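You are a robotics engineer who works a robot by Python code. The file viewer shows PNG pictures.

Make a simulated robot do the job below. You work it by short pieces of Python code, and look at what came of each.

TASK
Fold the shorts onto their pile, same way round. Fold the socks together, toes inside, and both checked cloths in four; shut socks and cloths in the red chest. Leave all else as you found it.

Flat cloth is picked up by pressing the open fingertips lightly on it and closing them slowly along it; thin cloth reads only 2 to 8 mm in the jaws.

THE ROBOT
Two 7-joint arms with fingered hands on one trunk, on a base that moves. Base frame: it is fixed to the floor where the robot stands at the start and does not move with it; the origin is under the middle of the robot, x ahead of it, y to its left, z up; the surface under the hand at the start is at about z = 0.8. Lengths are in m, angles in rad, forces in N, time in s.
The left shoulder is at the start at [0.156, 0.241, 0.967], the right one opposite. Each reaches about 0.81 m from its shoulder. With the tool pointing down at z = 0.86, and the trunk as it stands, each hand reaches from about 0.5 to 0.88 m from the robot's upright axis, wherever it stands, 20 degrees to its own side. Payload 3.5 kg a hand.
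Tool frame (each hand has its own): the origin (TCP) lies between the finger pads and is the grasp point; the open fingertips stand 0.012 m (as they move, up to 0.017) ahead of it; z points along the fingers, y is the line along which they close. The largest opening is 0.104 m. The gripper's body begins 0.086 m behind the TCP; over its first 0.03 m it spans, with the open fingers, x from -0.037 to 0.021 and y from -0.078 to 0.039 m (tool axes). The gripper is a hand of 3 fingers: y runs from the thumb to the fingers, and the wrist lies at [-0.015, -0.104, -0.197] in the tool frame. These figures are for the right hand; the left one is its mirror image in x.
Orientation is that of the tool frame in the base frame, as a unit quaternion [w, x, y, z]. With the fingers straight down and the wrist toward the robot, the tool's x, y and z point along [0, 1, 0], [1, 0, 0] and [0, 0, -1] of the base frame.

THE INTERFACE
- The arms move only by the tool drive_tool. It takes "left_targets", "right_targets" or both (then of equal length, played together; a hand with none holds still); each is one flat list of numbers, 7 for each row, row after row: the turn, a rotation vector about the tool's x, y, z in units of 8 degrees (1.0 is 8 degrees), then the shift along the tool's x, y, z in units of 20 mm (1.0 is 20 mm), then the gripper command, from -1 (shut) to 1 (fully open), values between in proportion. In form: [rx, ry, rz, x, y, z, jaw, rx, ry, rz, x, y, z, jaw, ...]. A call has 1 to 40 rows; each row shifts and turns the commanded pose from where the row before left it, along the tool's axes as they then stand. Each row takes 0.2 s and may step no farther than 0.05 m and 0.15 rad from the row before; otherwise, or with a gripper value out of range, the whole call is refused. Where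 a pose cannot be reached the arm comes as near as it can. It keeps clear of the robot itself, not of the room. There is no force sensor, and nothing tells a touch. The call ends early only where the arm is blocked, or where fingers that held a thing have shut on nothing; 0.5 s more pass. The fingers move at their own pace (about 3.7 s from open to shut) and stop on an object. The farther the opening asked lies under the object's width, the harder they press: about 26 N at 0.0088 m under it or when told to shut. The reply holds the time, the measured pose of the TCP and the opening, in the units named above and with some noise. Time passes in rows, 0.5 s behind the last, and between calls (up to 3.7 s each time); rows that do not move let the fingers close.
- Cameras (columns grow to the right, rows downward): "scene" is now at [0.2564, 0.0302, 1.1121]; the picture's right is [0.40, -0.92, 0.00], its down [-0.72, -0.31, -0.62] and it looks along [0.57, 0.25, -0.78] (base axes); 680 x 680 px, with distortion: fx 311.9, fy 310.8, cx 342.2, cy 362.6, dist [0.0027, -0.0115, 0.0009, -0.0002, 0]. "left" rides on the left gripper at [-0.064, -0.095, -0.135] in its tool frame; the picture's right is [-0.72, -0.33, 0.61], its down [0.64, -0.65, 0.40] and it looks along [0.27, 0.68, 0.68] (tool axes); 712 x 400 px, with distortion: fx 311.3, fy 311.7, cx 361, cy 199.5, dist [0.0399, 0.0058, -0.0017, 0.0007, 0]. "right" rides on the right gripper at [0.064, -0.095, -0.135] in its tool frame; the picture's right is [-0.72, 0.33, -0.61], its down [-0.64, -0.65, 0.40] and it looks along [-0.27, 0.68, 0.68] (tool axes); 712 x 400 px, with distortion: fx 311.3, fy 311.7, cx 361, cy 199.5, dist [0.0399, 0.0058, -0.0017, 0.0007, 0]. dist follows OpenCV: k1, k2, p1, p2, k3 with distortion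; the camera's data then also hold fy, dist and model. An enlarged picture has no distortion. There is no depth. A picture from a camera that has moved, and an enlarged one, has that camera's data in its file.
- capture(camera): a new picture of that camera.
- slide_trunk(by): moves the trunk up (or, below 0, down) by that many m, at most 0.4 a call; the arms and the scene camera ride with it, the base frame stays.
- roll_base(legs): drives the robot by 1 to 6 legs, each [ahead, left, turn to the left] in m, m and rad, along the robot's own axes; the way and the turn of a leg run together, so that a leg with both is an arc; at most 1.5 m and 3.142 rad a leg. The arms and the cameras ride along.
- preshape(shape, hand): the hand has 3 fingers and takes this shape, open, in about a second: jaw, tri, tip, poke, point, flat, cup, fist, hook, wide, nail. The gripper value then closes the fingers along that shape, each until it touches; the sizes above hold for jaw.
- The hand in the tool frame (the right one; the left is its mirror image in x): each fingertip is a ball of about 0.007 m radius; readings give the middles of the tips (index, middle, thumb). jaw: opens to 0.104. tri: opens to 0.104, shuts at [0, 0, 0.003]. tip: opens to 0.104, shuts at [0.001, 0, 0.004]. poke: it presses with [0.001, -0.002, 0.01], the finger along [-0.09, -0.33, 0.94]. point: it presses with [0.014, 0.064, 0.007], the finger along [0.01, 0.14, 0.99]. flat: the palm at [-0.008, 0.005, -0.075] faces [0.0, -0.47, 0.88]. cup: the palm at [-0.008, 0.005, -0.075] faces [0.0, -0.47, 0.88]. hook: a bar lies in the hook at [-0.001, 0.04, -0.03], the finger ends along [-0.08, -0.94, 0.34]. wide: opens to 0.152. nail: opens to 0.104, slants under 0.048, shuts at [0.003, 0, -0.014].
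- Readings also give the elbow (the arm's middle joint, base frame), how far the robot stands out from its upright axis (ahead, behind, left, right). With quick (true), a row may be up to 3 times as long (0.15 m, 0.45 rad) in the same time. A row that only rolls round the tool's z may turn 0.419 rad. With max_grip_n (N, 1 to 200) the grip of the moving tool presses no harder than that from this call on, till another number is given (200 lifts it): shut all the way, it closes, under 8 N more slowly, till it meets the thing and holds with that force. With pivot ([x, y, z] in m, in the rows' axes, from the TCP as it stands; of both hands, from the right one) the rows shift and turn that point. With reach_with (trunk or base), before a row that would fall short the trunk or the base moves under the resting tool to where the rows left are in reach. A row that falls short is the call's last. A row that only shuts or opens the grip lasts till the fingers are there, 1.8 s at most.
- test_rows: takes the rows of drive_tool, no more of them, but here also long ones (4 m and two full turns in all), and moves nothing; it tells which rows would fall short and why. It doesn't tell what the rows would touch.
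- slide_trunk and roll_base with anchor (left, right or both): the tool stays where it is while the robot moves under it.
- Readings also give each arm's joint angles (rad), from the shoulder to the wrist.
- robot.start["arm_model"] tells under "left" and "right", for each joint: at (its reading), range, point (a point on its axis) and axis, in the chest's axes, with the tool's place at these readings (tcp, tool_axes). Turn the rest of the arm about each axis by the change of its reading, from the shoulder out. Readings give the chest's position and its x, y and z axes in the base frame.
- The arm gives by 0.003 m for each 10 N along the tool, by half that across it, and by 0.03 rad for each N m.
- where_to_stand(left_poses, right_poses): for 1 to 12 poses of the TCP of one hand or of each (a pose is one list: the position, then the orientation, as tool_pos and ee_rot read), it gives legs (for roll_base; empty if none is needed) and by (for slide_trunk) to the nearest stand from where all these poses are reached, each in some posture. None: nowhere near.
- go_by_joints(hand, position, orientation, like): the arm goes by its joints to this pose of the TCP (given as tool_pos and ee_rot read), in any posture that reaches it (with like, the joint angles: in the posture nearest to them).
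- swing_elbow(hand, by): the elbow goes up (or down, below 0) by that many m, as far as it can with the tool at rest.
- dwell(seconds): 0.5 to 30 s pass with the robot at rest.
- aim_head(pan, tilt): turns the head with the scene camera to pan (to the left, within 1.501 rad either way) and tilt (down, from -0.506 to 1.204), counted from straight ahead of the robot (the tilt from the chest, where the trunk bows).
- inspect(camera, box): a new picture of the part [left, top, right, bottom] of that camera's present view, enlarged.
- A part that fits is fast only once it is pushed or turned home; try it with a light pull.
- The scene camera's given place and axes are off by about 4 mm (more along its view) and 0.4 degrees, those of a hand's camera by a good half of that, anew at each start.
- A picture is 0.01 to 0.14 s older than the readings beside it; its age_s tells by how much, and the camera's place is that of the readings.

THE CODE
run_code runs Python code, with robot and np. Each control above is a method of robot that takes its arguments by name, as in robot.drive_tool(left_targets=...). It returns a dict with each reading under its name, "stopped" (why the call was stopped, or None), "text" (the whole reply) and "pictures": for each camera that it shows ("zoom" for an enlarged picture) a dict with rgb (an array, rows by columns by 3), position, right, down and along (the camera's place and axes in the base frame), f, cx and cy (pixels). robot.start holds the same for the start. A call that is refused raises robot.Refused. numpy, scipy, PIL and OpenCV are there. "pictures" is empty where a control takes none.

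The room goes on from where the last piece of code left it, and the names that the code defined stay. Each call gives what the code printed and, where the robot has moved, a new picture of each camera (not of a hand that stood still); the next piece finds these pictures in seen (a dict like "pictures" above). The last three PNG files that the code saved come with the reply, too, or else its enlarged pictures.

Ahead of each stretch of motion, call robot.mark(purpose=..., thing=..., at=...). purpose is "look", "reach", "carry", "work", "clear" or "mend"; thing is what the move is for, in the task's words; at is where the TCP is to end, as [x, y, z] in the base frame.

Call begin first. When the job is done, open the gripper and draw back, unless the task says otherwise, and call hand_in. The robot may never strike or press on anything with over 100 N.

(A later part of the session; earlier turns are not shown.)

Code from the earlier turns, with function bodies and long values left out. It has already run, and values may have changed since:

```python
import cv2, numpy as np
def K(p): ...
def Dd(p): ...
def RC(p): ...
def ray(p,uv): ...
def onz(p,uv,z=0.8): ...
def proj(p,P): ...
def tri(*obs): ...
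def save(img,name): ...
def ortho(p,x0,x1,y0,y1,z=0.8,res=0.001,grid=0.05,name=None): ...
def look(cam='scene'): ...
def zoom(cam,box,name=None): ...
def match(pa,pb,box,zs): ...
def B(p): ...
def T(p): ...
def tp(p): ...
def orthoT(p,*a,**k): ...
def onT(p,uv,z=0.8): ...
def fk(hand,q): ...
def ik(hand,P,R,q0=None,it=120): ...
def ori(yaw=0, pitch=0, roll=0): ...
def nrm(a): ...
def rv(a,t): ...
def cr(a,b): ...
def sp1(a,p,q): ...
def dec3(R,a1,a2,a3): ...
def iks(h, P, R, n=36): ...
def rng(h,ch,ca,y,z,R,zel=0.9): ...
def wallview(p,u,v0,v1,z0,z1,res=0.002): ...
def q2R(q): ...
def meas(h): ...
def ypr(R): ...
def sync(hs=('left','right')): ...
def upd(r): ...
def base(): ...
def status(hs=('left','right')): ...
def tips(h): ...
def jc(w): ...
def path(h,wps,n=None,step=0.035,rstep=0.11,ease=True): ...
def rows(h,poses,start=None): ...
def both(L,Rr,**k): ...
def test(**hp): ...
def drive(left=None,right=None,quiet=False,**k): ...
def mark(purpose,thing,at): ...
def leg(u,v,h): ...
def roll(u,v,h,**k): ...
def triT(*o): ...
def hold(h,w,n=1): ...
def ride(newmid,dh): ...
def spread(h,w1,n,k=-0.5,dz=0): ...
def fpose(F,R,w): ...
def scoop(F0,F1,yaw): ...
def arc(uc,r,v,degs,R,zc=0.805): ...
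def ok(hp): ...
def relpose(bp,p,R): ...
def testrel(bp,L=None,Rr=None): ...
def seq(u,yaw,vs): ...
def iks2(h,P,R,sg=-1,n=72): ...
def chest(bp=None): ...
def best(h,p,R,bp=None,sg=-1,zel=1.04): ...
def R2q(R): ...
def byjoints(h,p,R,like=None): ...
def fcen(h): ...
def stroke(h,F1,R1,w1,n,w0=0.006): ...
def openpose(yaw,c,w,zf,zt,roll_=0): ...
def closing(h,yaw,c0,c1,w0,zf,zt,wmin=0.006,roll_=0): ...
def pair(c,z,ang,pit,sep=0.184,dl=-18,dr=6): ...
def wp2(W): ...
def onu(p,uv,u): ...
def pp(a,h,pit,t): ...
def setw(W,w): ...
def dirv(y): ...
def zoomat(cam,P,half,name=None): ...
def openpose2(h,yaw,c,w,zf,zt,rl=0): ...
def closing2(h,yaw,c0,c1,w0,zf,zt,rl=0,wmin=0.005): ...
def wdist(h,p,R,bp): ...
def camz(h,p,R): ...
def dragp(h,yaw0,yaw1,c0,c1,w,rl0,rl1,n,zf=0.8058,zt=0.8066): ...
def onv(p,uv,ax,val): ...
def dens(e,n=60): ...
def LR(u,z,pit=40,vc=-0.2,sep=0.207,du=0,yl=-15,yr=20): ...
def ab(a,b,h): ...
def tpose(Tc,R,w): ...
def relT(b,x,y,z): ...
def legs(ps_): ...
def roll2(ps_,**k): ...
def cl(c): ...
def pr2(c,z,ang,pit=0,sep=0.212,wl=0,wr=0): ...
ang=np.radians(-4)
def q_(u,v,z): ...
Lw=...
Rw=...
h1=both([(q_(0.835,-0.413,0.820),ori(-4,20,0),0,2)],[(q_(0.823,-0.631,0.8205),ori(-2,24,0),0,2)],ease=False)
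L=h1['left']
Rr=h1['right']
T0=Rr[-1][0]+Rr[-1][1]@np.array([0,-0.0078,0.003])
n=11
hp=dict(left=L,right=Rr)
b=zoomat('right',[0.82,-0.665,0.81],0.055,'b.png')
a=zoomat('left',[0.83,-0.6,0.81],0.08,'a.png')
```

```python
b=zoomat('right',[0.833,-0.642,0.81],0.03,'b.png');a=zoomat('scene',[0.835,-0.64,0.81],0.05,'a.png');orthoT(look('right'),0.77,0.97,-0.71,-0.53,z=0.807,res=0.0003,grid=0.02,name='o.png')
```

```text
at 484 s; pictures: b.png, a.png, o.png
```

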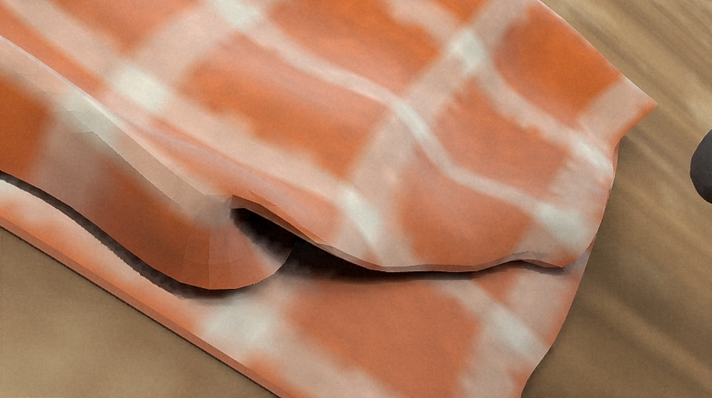

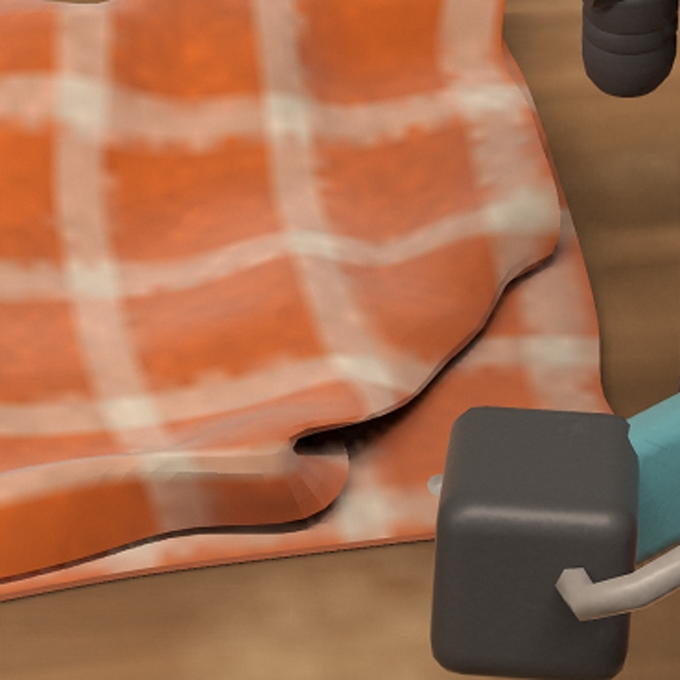

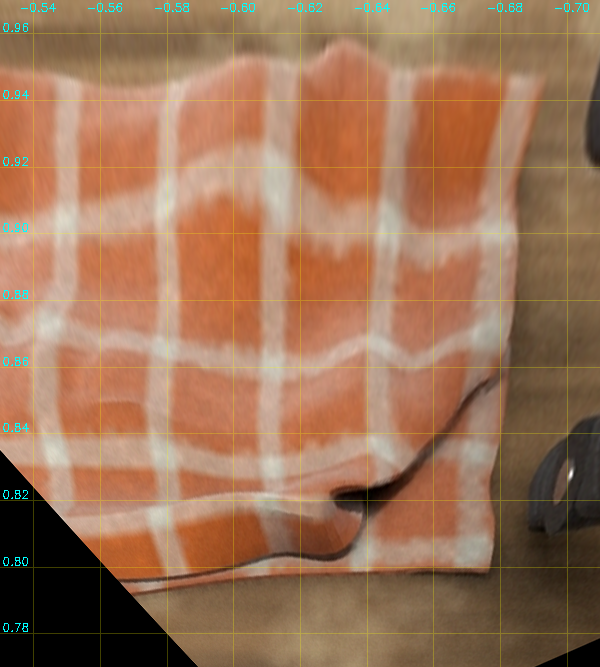

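```python
w0=0.07;Rp=ori(4,34,0)
Lw=[(q_(0.842,-0.425,0.86),ori(-25,17,0),0,4),(q_(0.85,-0.437,0.888),ori(-48,15,0),0,4),(None,None,0,2)]
Rw=[tpose([0.785,-0.665,0.825],Rp,w0)+(4,),tpose([0.772,-0.575,0.826],Rp,w0)+(4,),tpose([0.778,-0.54,0.819],Rp,w0)+(2,)]
hp=both(Lw,Rw);print(len(hp['left']),ok(hp))
if ok(hp):
    mark('mend','orange checked cloth',Rw[-1][0]);drive(**hp)
    b=zoomat('right',[0.815,-0.53,0.825],0.06,'b.png');a=zoomat('left',[0.82,-0.55,0.82],0.08,'a.png');print(tips('right'))
```

```text
13 True
left p [ 0.85   -0.4379  0.8879] ypr [-47.9  15.2  -0.2] w 0.0 cmd-meas mm [0.  0.9 0.1] elbow [ 0.5707 -0.1101  1.026 ] q [2.187, 0.702, -1.641, 1.618, 1.651, -0.737, 0.131]
right p [ 0.8111 -0.5379  0.8454] ypr [ 3.9 33.8 -0.3] w 0.0697 cmd-meas mm [0.6 0.3 0. ] elbow [ 0.6129 -0.8437  0.983 ] q [2.011, 0.361, -1.691, 2.035, 0.339, -1.559, 1.682]
base [ 0.17   -0.5224 -0.5252] chest [ 0.3051 -0.5202  0.9784] t 487.2 stopped None
[[ 0.8476 -0.5298  0.8656]
 [ 0.8485 -0.546   0.865 ]
 [ 0.7769 -0.5402  0.8188]]
at 487 s; pictures: scene, right, left, b.png, a.png
```

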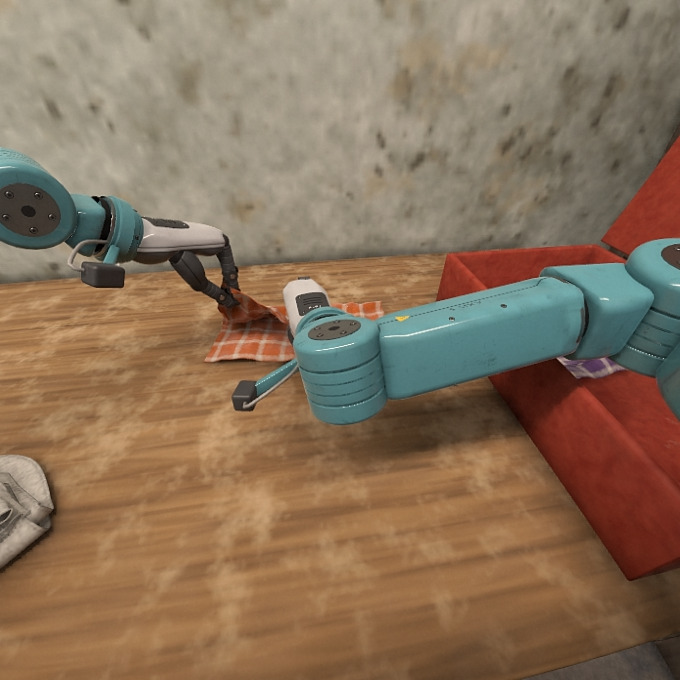

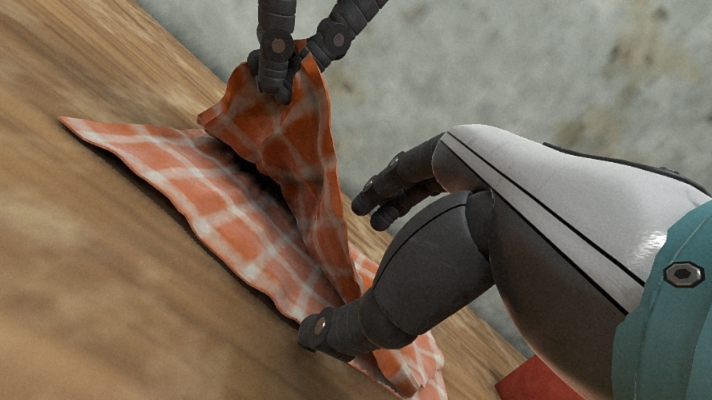

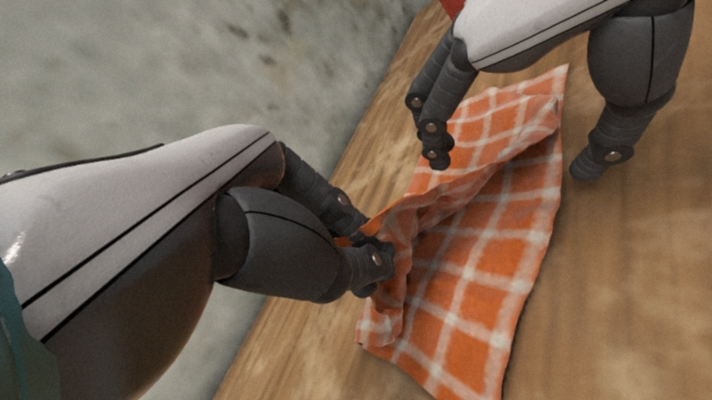

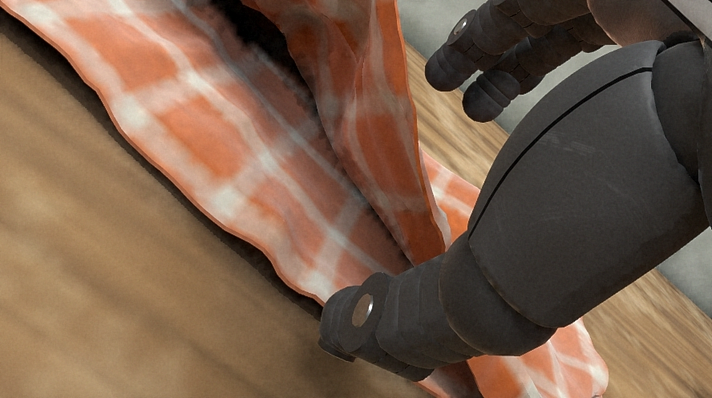

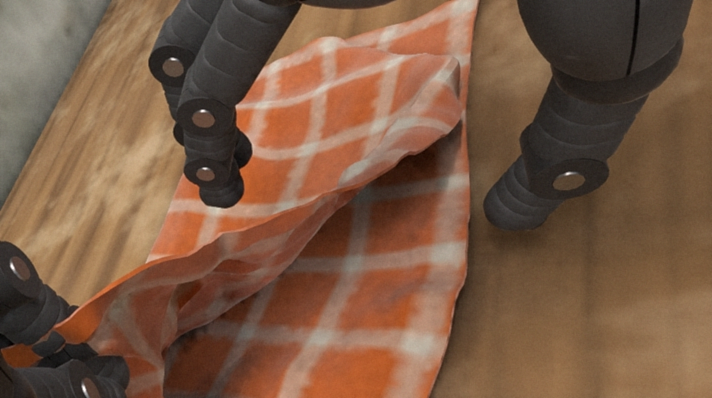

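```python
status()
ps=look('scene'); pr=look('right'); pl=look('left')
```

```text
left p [ 0.85   -0.4379  0.8879] ypr [-47.9  15.2  -0.2] w 0.0 cmd-meas mm [0.  0.9 0.1] elbow [ 0.5707 -0.1101  1.026 ] q [2.187, 0.702, -1.641, 1.618, 1.651, -0.737, 0.131]
right p [ 0.8111 -0.5379  0.8454] ypr [ 3.9 33.8 -0.3] w 0.0697 cmd-meas mm [0.6 0.3 0. ] elbow [ 0.6129 -0.8437  0.983 ] q [2.011, 0.361, -1.691, 2.035, 0.339, -1.559, 1.682]
base [ 0.17   -0.5224 -0.5252] chest [ 0.3051 -0.5202  0.9784] t 487.2 stopped None
at 487 s; pictures: none, as the robot has not moved
```

```python
save(ps['rgb'],'s.png') if False else None
from PIL import Image
Image.fromarray(ps['rgb']).save('s.png'); Image.fromarray(pr['rgb']).save('r.png'); Image.fromarray(pl['rgb']).save('l.png')
```

```text
at 487 s; pictures: s.png, r.png, l.png
```

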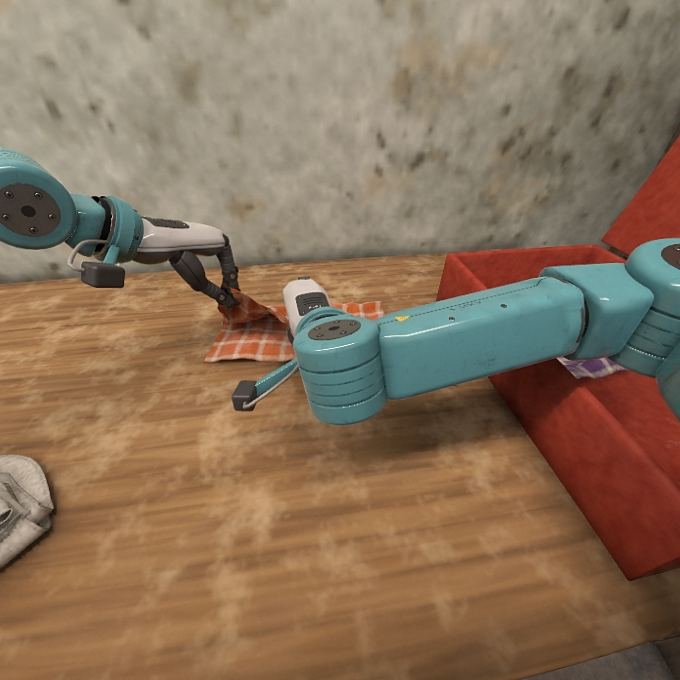

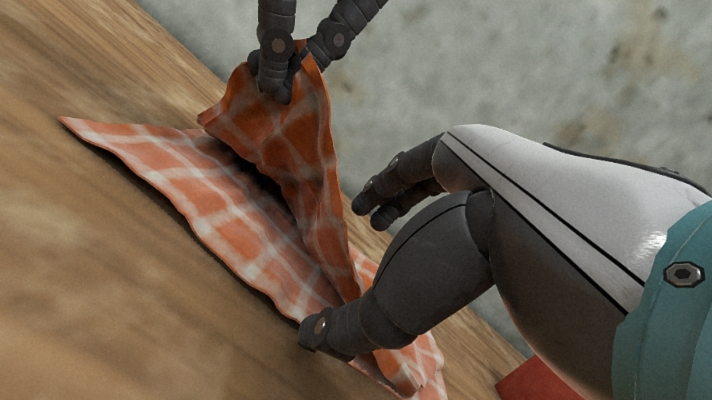

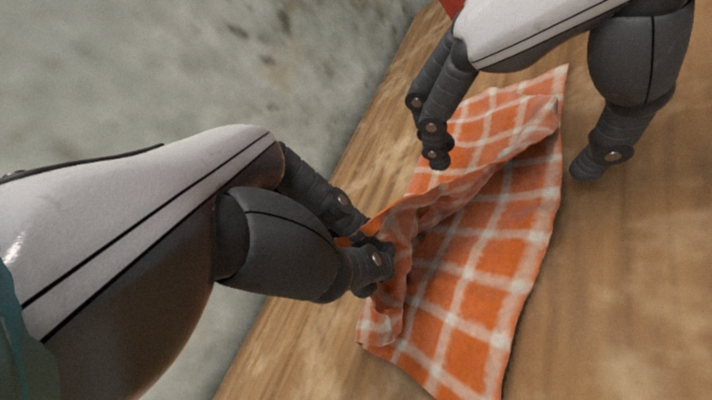

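```python
zl=zoom('left',[380,30,700,210],'zl.png')
zr=zoom('right',[200,200,520,380],'zr.png')
print(tips('right'))
for P in [(0.84,-0.54,0.8135),(0.845,-0.61,0.8135),(0.84,-0.65,0.8135),(0.82,-0.69,0.8135)]:
    print(P, np.round(proj(zl,B(P))), np.round(proj(zr,B(P))))
```

```text
[[ 0.8476 -0.5298  0.8656]
 [ 0.8485 -0.546   0.865 ]
 [ 0.7769 -0.5402  0.8188]]
(0.84, -0.54, 0.8135) [255. 346.] [266. 163.]
(0.845, -0.61, 0.8135) [276. 210.] [428. 287.]
(0.84, -0.65, 0.8135) [303. 139.] [514. 367.]
(0.82, -0.69, 0.8135) [365.  59.] [615. 488.]
at 487 s; pictures: zl.png, zr.png
```

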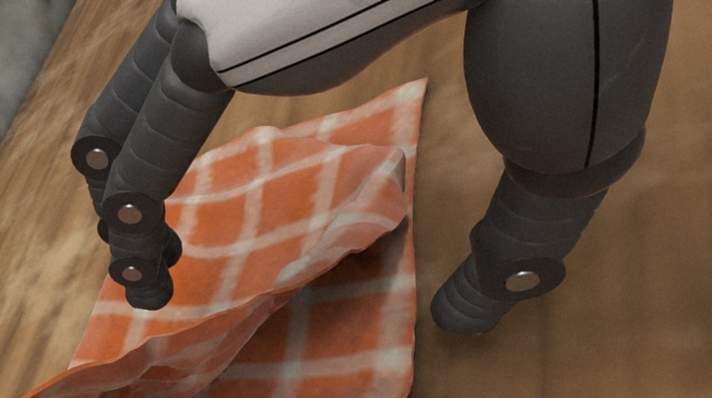

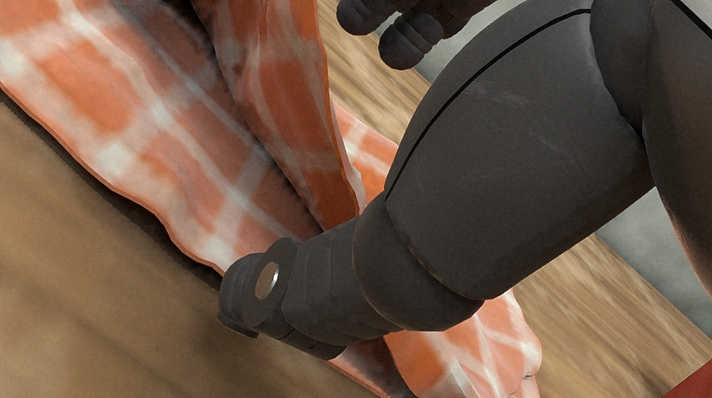

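```python
R1=ori(4,36)
w=0.07
mark('work','orange checked cloth',tpose((0.848,-0.60,0.8145),R1,w)[0])
hp=dict(right=path('right',[tpose((0.80,-0.538,0.818),ori(4,35),w)+(2,),tpose((0.846,-0.545,0.8145),R1,w)+(3,),tpose((0.85,-0.595,0.8145),R1,w)+(4,)]))
if ok(hp): drive(**hp)
zl=zoom('left',[380,10,700,190],'zl.png')
zr=zoom('right',[150,170,550,395],'zr.png')
print(tips('right'))
```

```text
right p [ 0.8818 -0.5934  0.843 ] ypr [ 4.2 35.8 -0.2] w 0.0697 cmd-meas mm [ 1.   0.7 -0.9] elbow [ 0.5975 -0.8853  0.98  ] q [2.002, 0.508, -1.723, 1.881, 0.272, -1.265, 1.62]
base [ 0.17   -0.5224 -0.5252] chest [ 0.3049 -0.5202  0.9784] t 490.0 stopped None
[[ 0.9175 -0.5852  0.8645]
 [ 0.9185 -0.6014  0.8638]
 [ 0.8485 -0.5957  0.8152]]
at 490 s; pictures: scene, right, zl.png, zr.png
```

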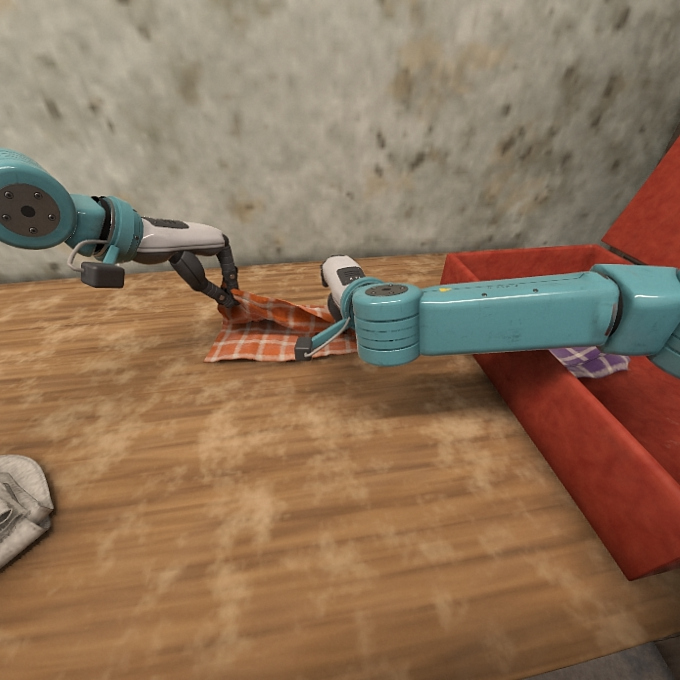

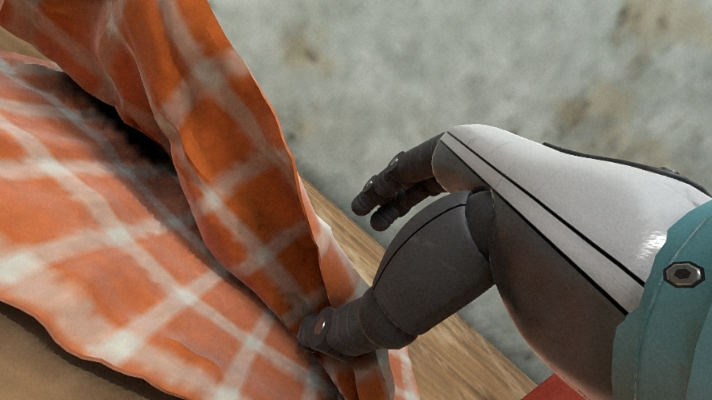

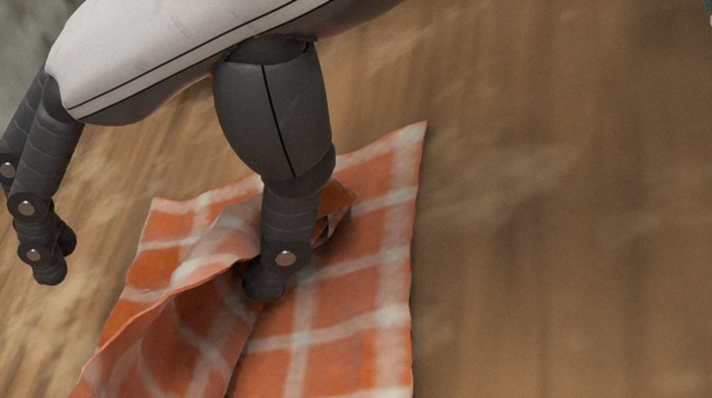

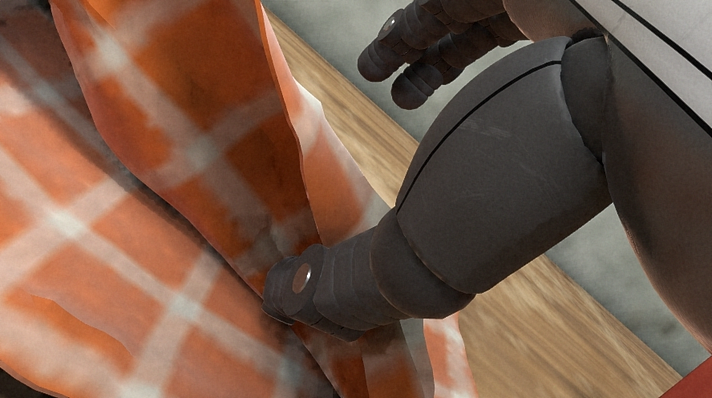

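```python
zl2=zoom('left',[460,70,580,160],'zl.png')
zr2=zoom('right',[280,270,480,400],'zr.png')
zs=zoom('scene',[190,250,400,380],'zs.png')
```

```text
at 490 s; pictures: zl.png, zr.png, zs.png
```

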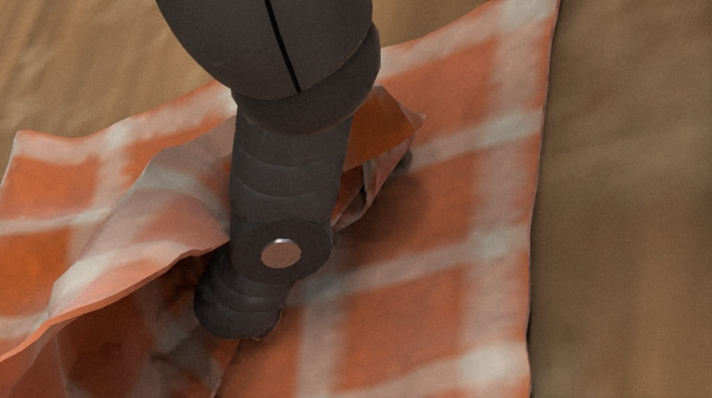

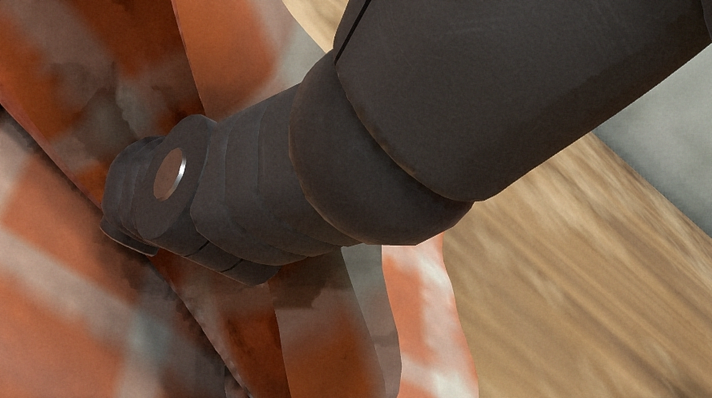

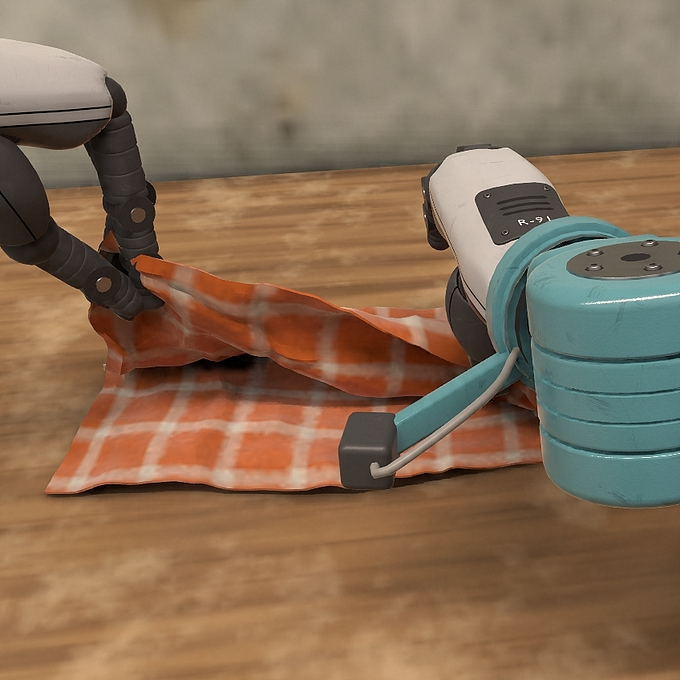

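```python
R1=ori(-4,42)
w=0.07
mark('work','orange checked cloth',tpose((0.85,-0.635,0.8145),R1,w)[0])
hp=dict(right=path('right',[tpose((0.85,-0.635,0.8145),R1,w)+(4,)]))
if ok(hp): drive(**hp)
zl2=zoom('left',[450,45,590,150],'zl.png')
zr=zoom('right',[150,170,550,395],'zr.png')
print(tips('right'))
```

```text
right p [ 0.8793 -0.6377  0.8456] ypr [-4.  42.1 -0.1] w 0.0697 cmd-meas mm [ 0.4  0.7 -0.2] elbow [ 0.5897 -0.902   0.97  ] q [1.974, 0.569, -1.758, 1.958, 0.117, -1.424, 1.714]
base [ 0.17   -0.5224 -0.5252] chest [ 0.3054 -0.5201  0.978 ] t 491.5 stopped None
[[ 0.9133 -0.6345  0.871 ]
 [ 0.912  -0.6506  0.8703]
 [ 0.8494 -0.6356  0.8143]]
at 492 s; pictures: scene, right, zl.png, zr.png
```

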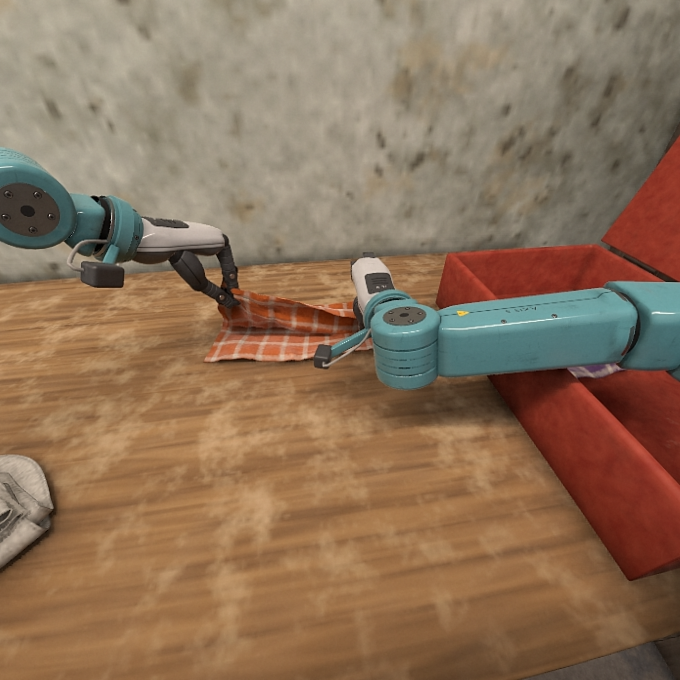

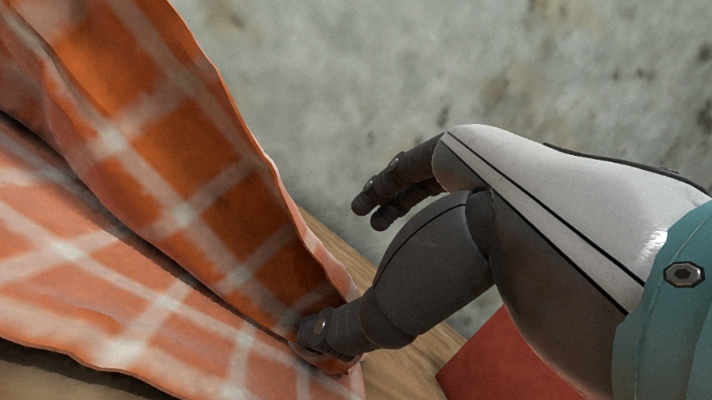

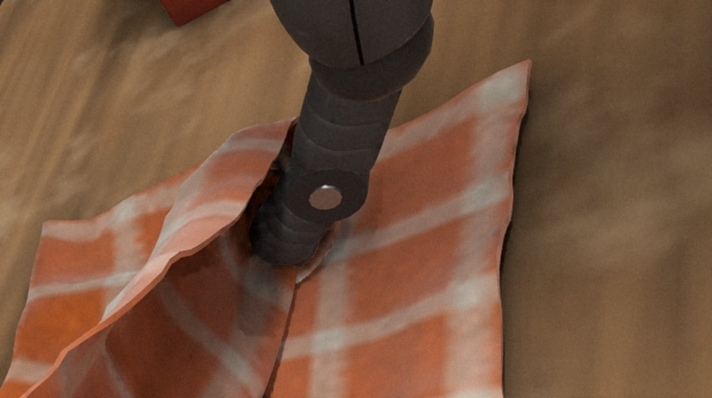

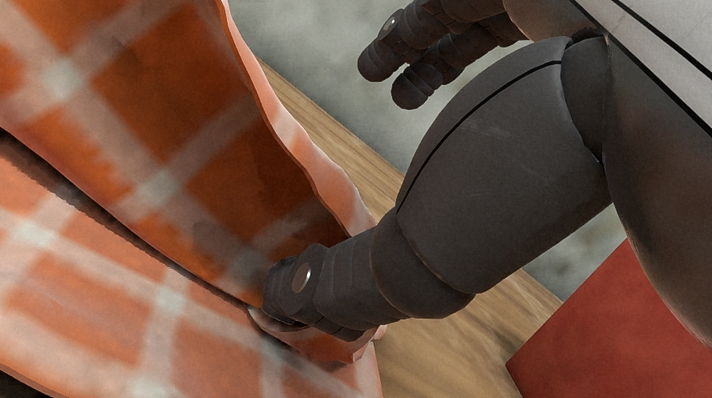

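```python
R1=ori(-6,42)
w=0.07
mark('work','orange checked cloth',tpose((0.848,-0.657,0.817),R1,w)[0])
hp=dict(right=path('right',[tpose((0.848,-0.657,0.817),R1,w)+(3,)]))
if ok(hp): drive(**hp)
zl2=zoom('left',[450,35,590,140],'zl.png')
zr=zoom('right',[200,230,500,399],'zr.png')
print(tips('right'))
```

```text
right p [ 0.8767 -0.6608  0.8483] ypr [-6.1 42.1  0.1] w 0.0697 cmd-meas mm [ 1.   0.7 -0.4] elbow [ 0.5814 -0.9166  0.97  ] q [1.972, 0.623, -1.745, 1.991, 0.117, -1.443, 1.707]
base [ 0.17   -0.5224 -0.5252] chest [ 0.3053 -0.5202  0.978 ] t 492.9 stopped None
[[ 0.9107 -0.6588  0.8737]
 [ 0.9089 -0.6749  0.8729]
 [ 0.8468 -0.6575  0.817 ]]
at 493 s; pictures: scene, right, zl.png, zr.png
```

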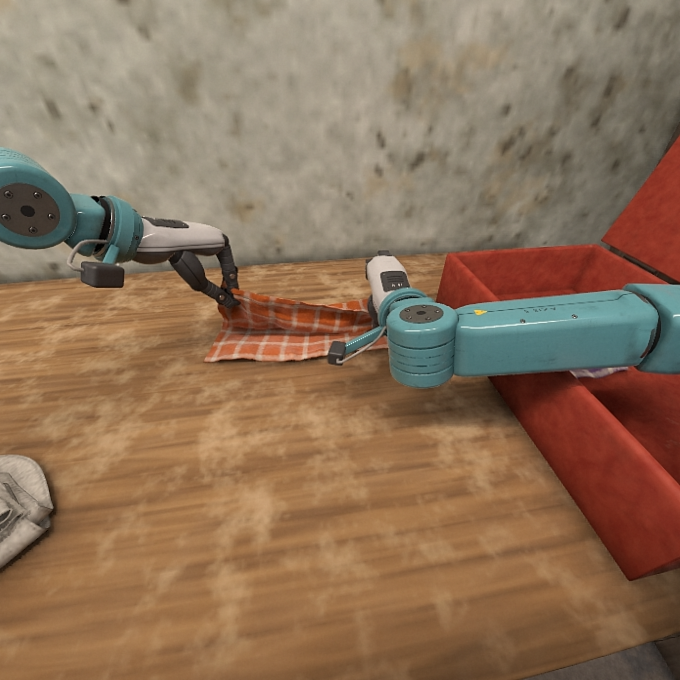

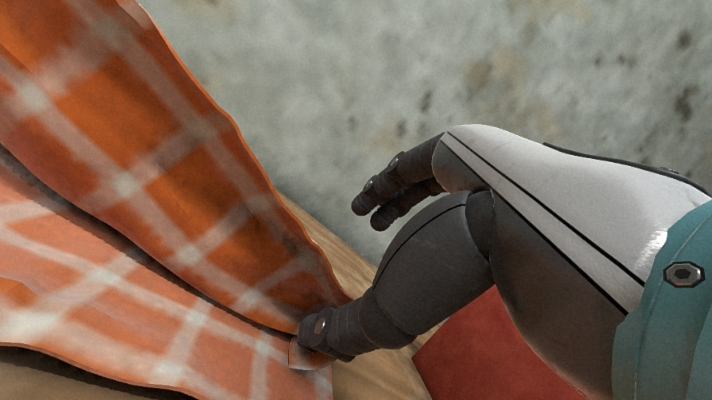

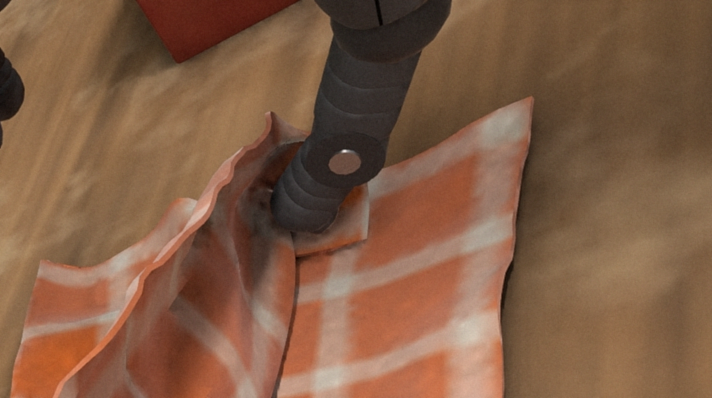

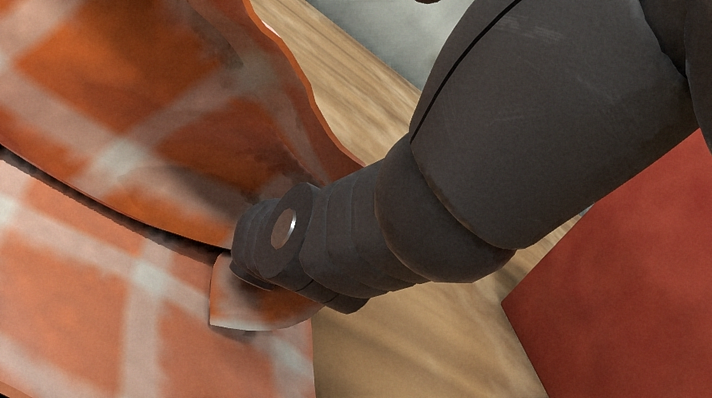

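```python
print(triT((zl2,(367,238)),(zr,(208,325))))
R1=ori(-8,42)
w=0.07
mark('work','orange checked cloth',tpose((0.847,-0.675,0.817),R1,w)[0])
hp=dict(right=path('right',[tpose((0.847,-0.675,0.817),R1,w)+(2,)]))
if ok(hp): drive(**hp)
zl2=zoom('left',[450,25,590,130],'zl.png')
zr=zoom('right',[200,230,500,399],'zr.png')
print(tips('right'))
```

```text
(array([ 0.8347, -0.6511,  0.8042]), array([1.5, 1.5]))
right p [ 0.876  -0.68    0.8486] ypr [-7.9 42.2  0.1] w 0.0697 cmd-meas mm [ 0.5  0.9 -0.7] elbow [ 0.5761 -0.9267  0.973 ] q [1.99, 0.661, -1.765, 2.011, 0.122, -1.45, 1.719]
base [ 0.17   -0.5224 -0.5252] chest [ 0.3057 -0.5203  0.9773] t 493.9 stopped None
[[ 0.91   -0.6791  0.8741]
 [ 0.9077 -0.6951  0.8733]
 [ 0.8463 -0.6758  0.8172]]
at 494 s; pictures: scene, right, zl.png, zr.png
```

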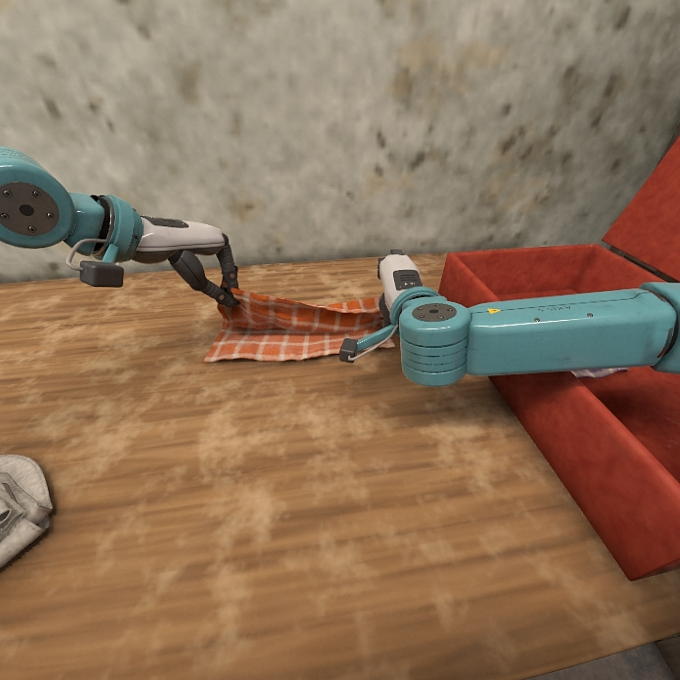

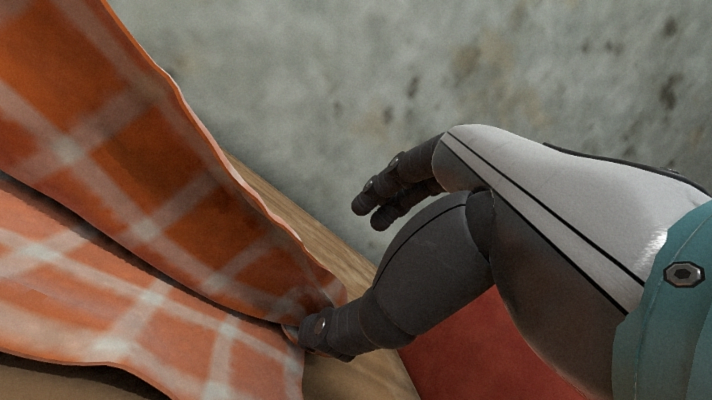

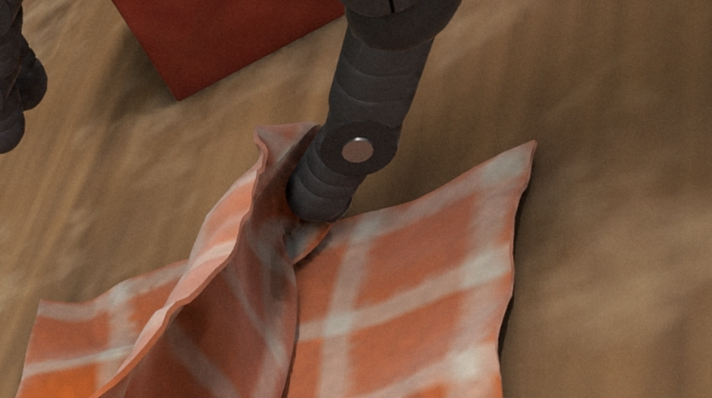

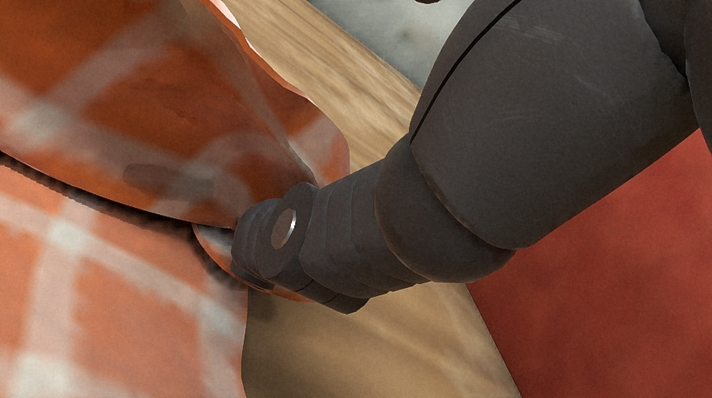

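```python
print(triT((zl2,(257,128)),(zr,(348,145))))
print(triT((zl2,(297,268)),(zr,(193,226))))
th=np.array([0.848,-0.672,0.8175])
mark('reach','orange checked cloth',tpose(th,ori(-5,18),0.0)[0])
seq=[]
for pit,w in [(36,0.07),(30,0.066),(25,0.06),(21,0.054),(18,0.048),(18,0.042),(18,0.036),(18,0.03),(18,0.024),(18,0.018),(18,0.012),(18,0.006),(18,0.0),(18,0.0)]:
    seq.append(tpose(th,ori(-5,pit),w))
hp=dict(right=seq)
if ok(hp): drive(**hp)
zl2=zoom('left',[430,25,590,140],'zl.png')
zr=zoom('right',[200,190,500,359],'zr.png')
print(tips('right'))
```

```text
(array([ 0.8487, -0.6739,  0.8414]), array([1.1, 1.1]))
(array([ 0.8541, -0.6634,  0.8064]), array([2.4, 2.4]))
right p [ 0.8543 -0.6731  0.8233] ypr [-5.1 18.1 -0. ] w 0.0 cmd-meas mm [ 0.2  0.5 -0.5] elbow [ 0.5741 -0.9262  0.994 ] q [2.061, 0.663, -1.672, 1.915, 0.677, -1.333, 1.48]
base [ 0.17   -0.5224 -0.5252] chest [ 0.3056 -0.5202  0.9775] t 497.4 stopped None
[[ 0.8578 -0.6666  0.821 ]
 [ 0.8567 -0.6846  0.8185]
 [ 0.8462 -0.673   0.8158]]
at 498 s; pictures: scene, right, zl.png, zr.png
```

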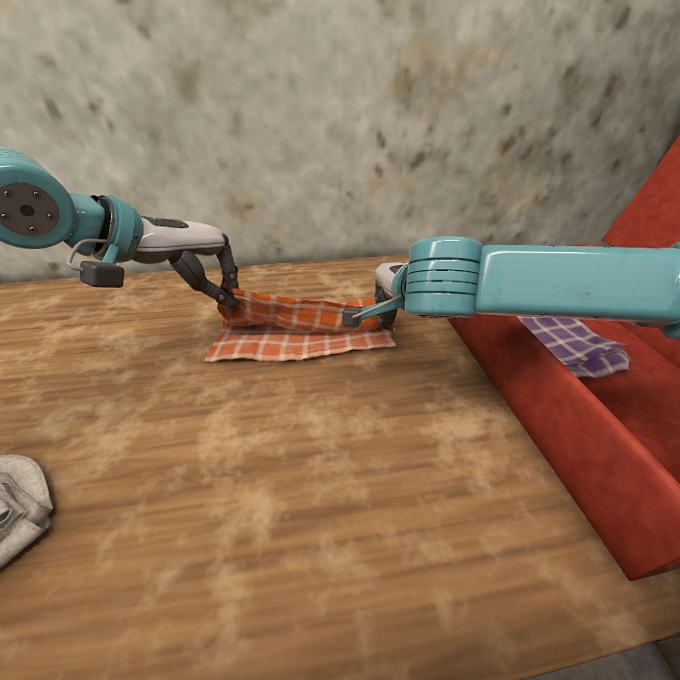

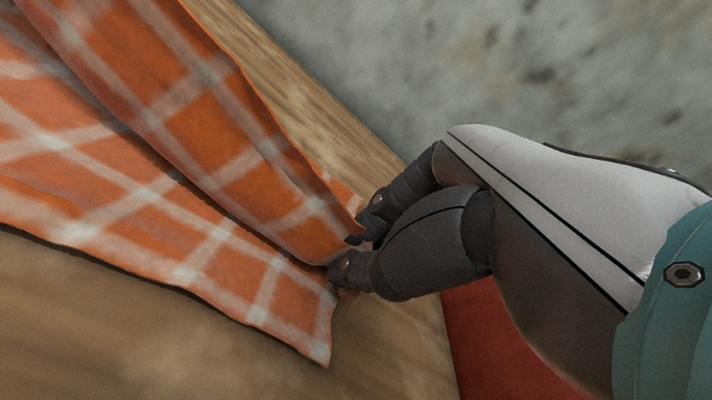

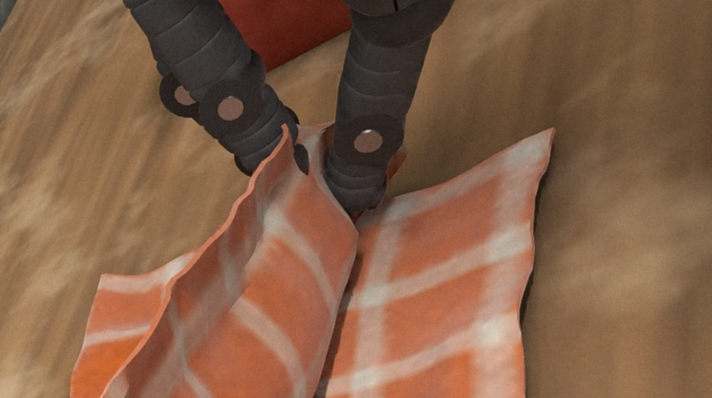

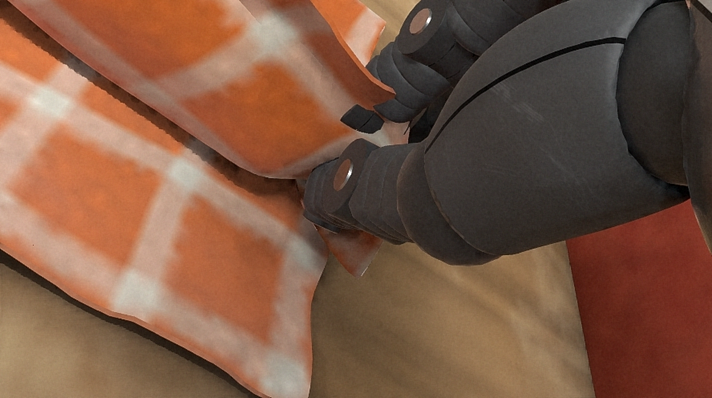

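```python
print('corner',triT((zl2,(405,150)),(zr,(362,277))))
print('bottom NR',triT((zl2,(553,128)),(zr,(308,410))))
mark('work','orange checked cloth',(0.845,-0.668,0.865))
hp=both([((0.845,-0.422,0.865),ori(-15,18),0.0)],[((0.846,-0.668,0.865),ori(2,20),0.0)],step=0.015)
if ok(hp): drive(**hp)
zl2=zoom('left',[330,0,712,215],'zl.png')
zr=zoom('right',[130,150,530,375],'zr.png')
zs=zoom('scene',[190,240,430,390],'zs.png')
```

```text
corner (array([ 0.836 , -0.6867,  0.8112]), array([1.6, 1.6]))
bottom NR (array([ 0.8023, -0.6796,  0.8057]), array([3.8, 3.8]))
left p [ 0.8443 -0.4225  0.865 ] ypr [-15.1  17.8   0. ] w 0.0 cmd-meas mm [0.7 0.5 0. ] elbow [ 0.5718 -0.1145  1.034 ] q [2.236, 0.681, -1.747, 1.918, 0.885, -1.035, 1.248]
right p [ 0.8452 -0.6685  0.8652] ypr [ 1.9 20.  -0.1] w 0.0 cmd-meas mm [ 0.8  0.5 -0.2] elbow [ 0.5615 -0.9418  1.012 ] q [2.142, 0.726, -1.642, 1.974, 0.754, -1.26, 1.367]
base [ 0.17   -0.5224 -0.5252] chest [ 0.3057 -0.5202  0.9773] t 499.9 stopped None
at 500 s; pictures: scene, right, left, zl.png, zr.png, zs.png
```

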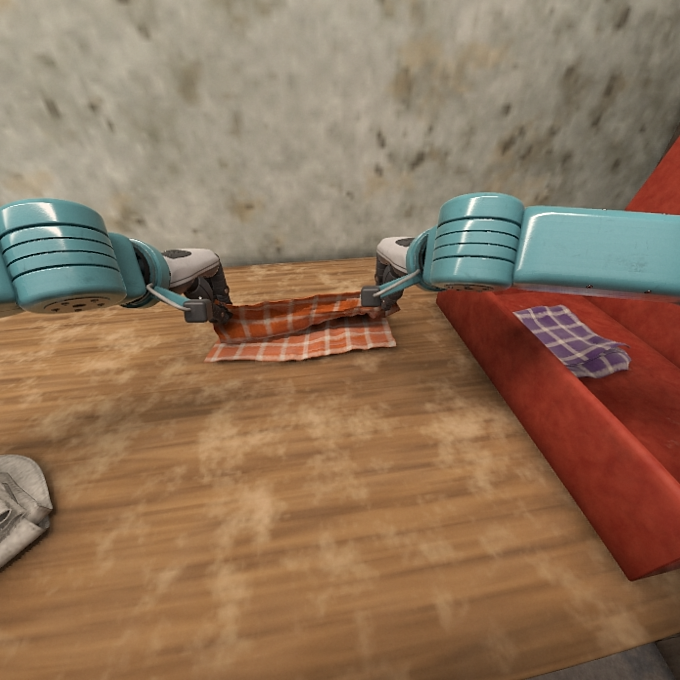

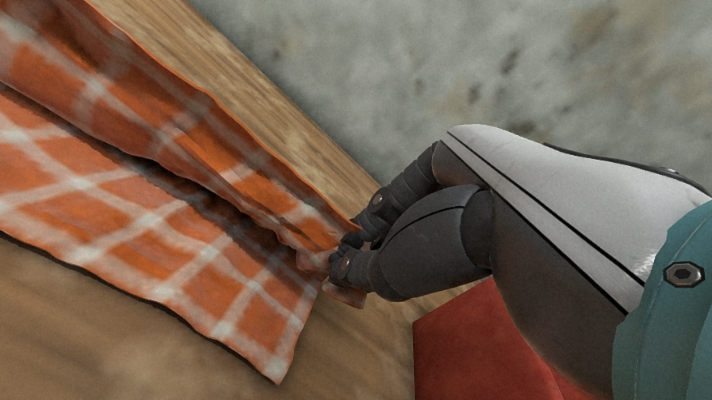

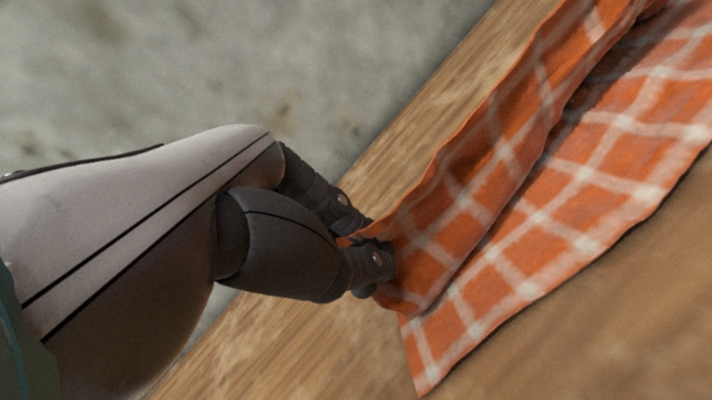

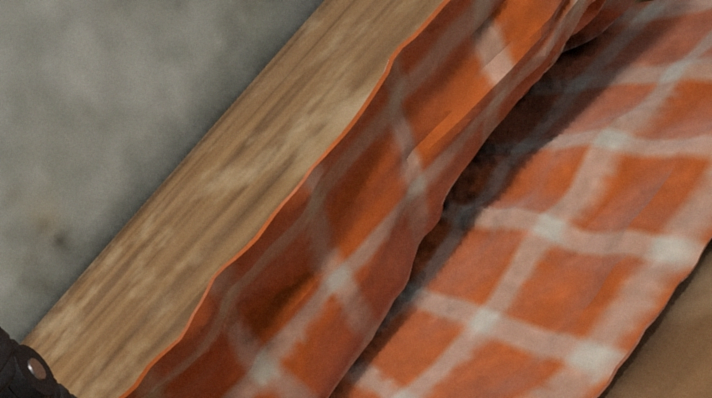

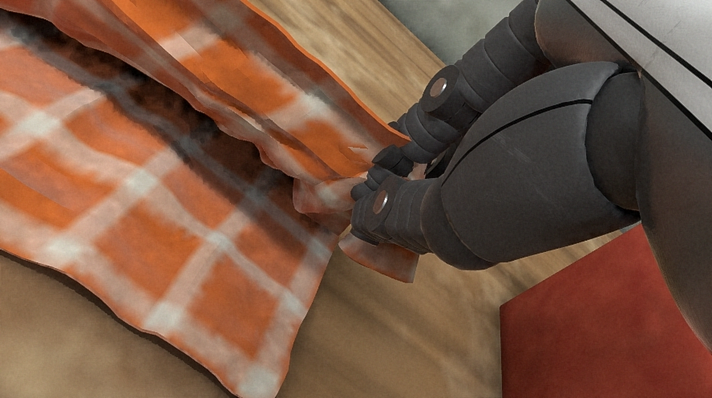

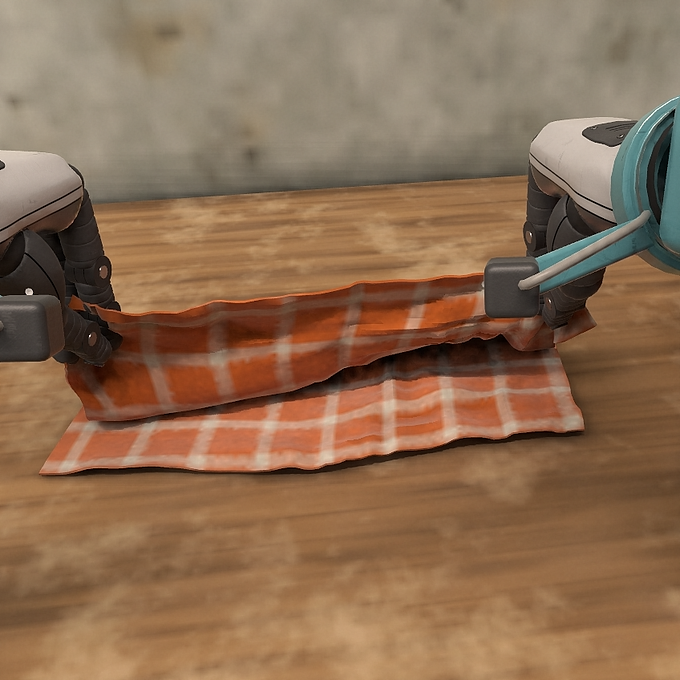

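```python
ps=look('scene');pl=look('left');pr=look('right')
print('NL',onT(zs,(39,474),0.803),onT(pl,(418,399),0.803))
print('NR',onT(zs,(584,430),0.804),onT(pr,(278,384),0.804))
print('mid',onT(zs,(300,471),0.803))
print('top corner R',triT((zs,(597,324)),(zr,(415,282))))
print(tips('right'),tips('left'))
```

```text
NL [ 0.8142 -0.3805  0.803 ] [ 0.8124 -0.3829  0.803 ]
NR [ 0.8022 -0.6802  0.804 ] [ 0.8055 -0.6818  0.804 ]
mid [ 0.7943 -0.5194  0.803 ]
top corner R (array([ 0.8307, -0.6899,  0.8562]), array([0.8, 0.8]))
[[ 0.8473 -0.6612  0.8615]
 [ 0.8475 -0.6801  0.8614]
 [ 0.8405 -0.6702  0.859 ]] [[ 0.85   -0.4307  0.862 ]
 [ 0.8397 -0.4111  0.864 ]
 [ 0.8419 -0.426   0.8613]]
at 500 s; pictures: none, as the robot has not moved
```

```python
mark('work','orange checked cloth',(0.826,-0.657,0.82))
hp=both([((0.834,-0.413,0.845),ori(-6,22),0.0),((0.834,-0.412,0.821),ori(-4,22),0.0)],[((0.833,-0.659,0.843),ori(2,22),0.0),((0.826,-0.657,0.821),ori(2,22),0.0)],step=0.012)
if ok(hp): drive(**hp)
zl2=zoom('left',[270,130,712,380],'zl.png')
zr=zoom('right',[30,130,470,380],'zr.png')
zs=zoom('scene',[180,260,420,400],'zs.png')
```

```text
left p [ 0.8333 -0.4126  0.8222] ypr [-4.1 22.  -0.1] w 0.0 cmd-meas mm [ 0.7  0.6 -1.2] elbow [ 0.5814 -0.1217  1.011 ] q [2.149, 0.651, -1.805, 2.037, 0.599, -1.25, 1.581]
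right p [ 0.8253 -0.6573  0.8216] ypr [ 2.  22.  -0.2] w 0.0 cmd-meas mm [ 0.7  0.3 -0.6] elbow [ 0.5646 -0.9415  0.986 ] q [2.04, 0.724, -1.679, 2.08, 0.569, -1.307, 1.497]
base [ 0.17   -0.5224 -0.5252] chest [ 0.3058 -0.5202  0.9768] t 501.6 stopped None
at 502 s; pictures: scene, right, left, zl.png, zr.png, zs.png
```

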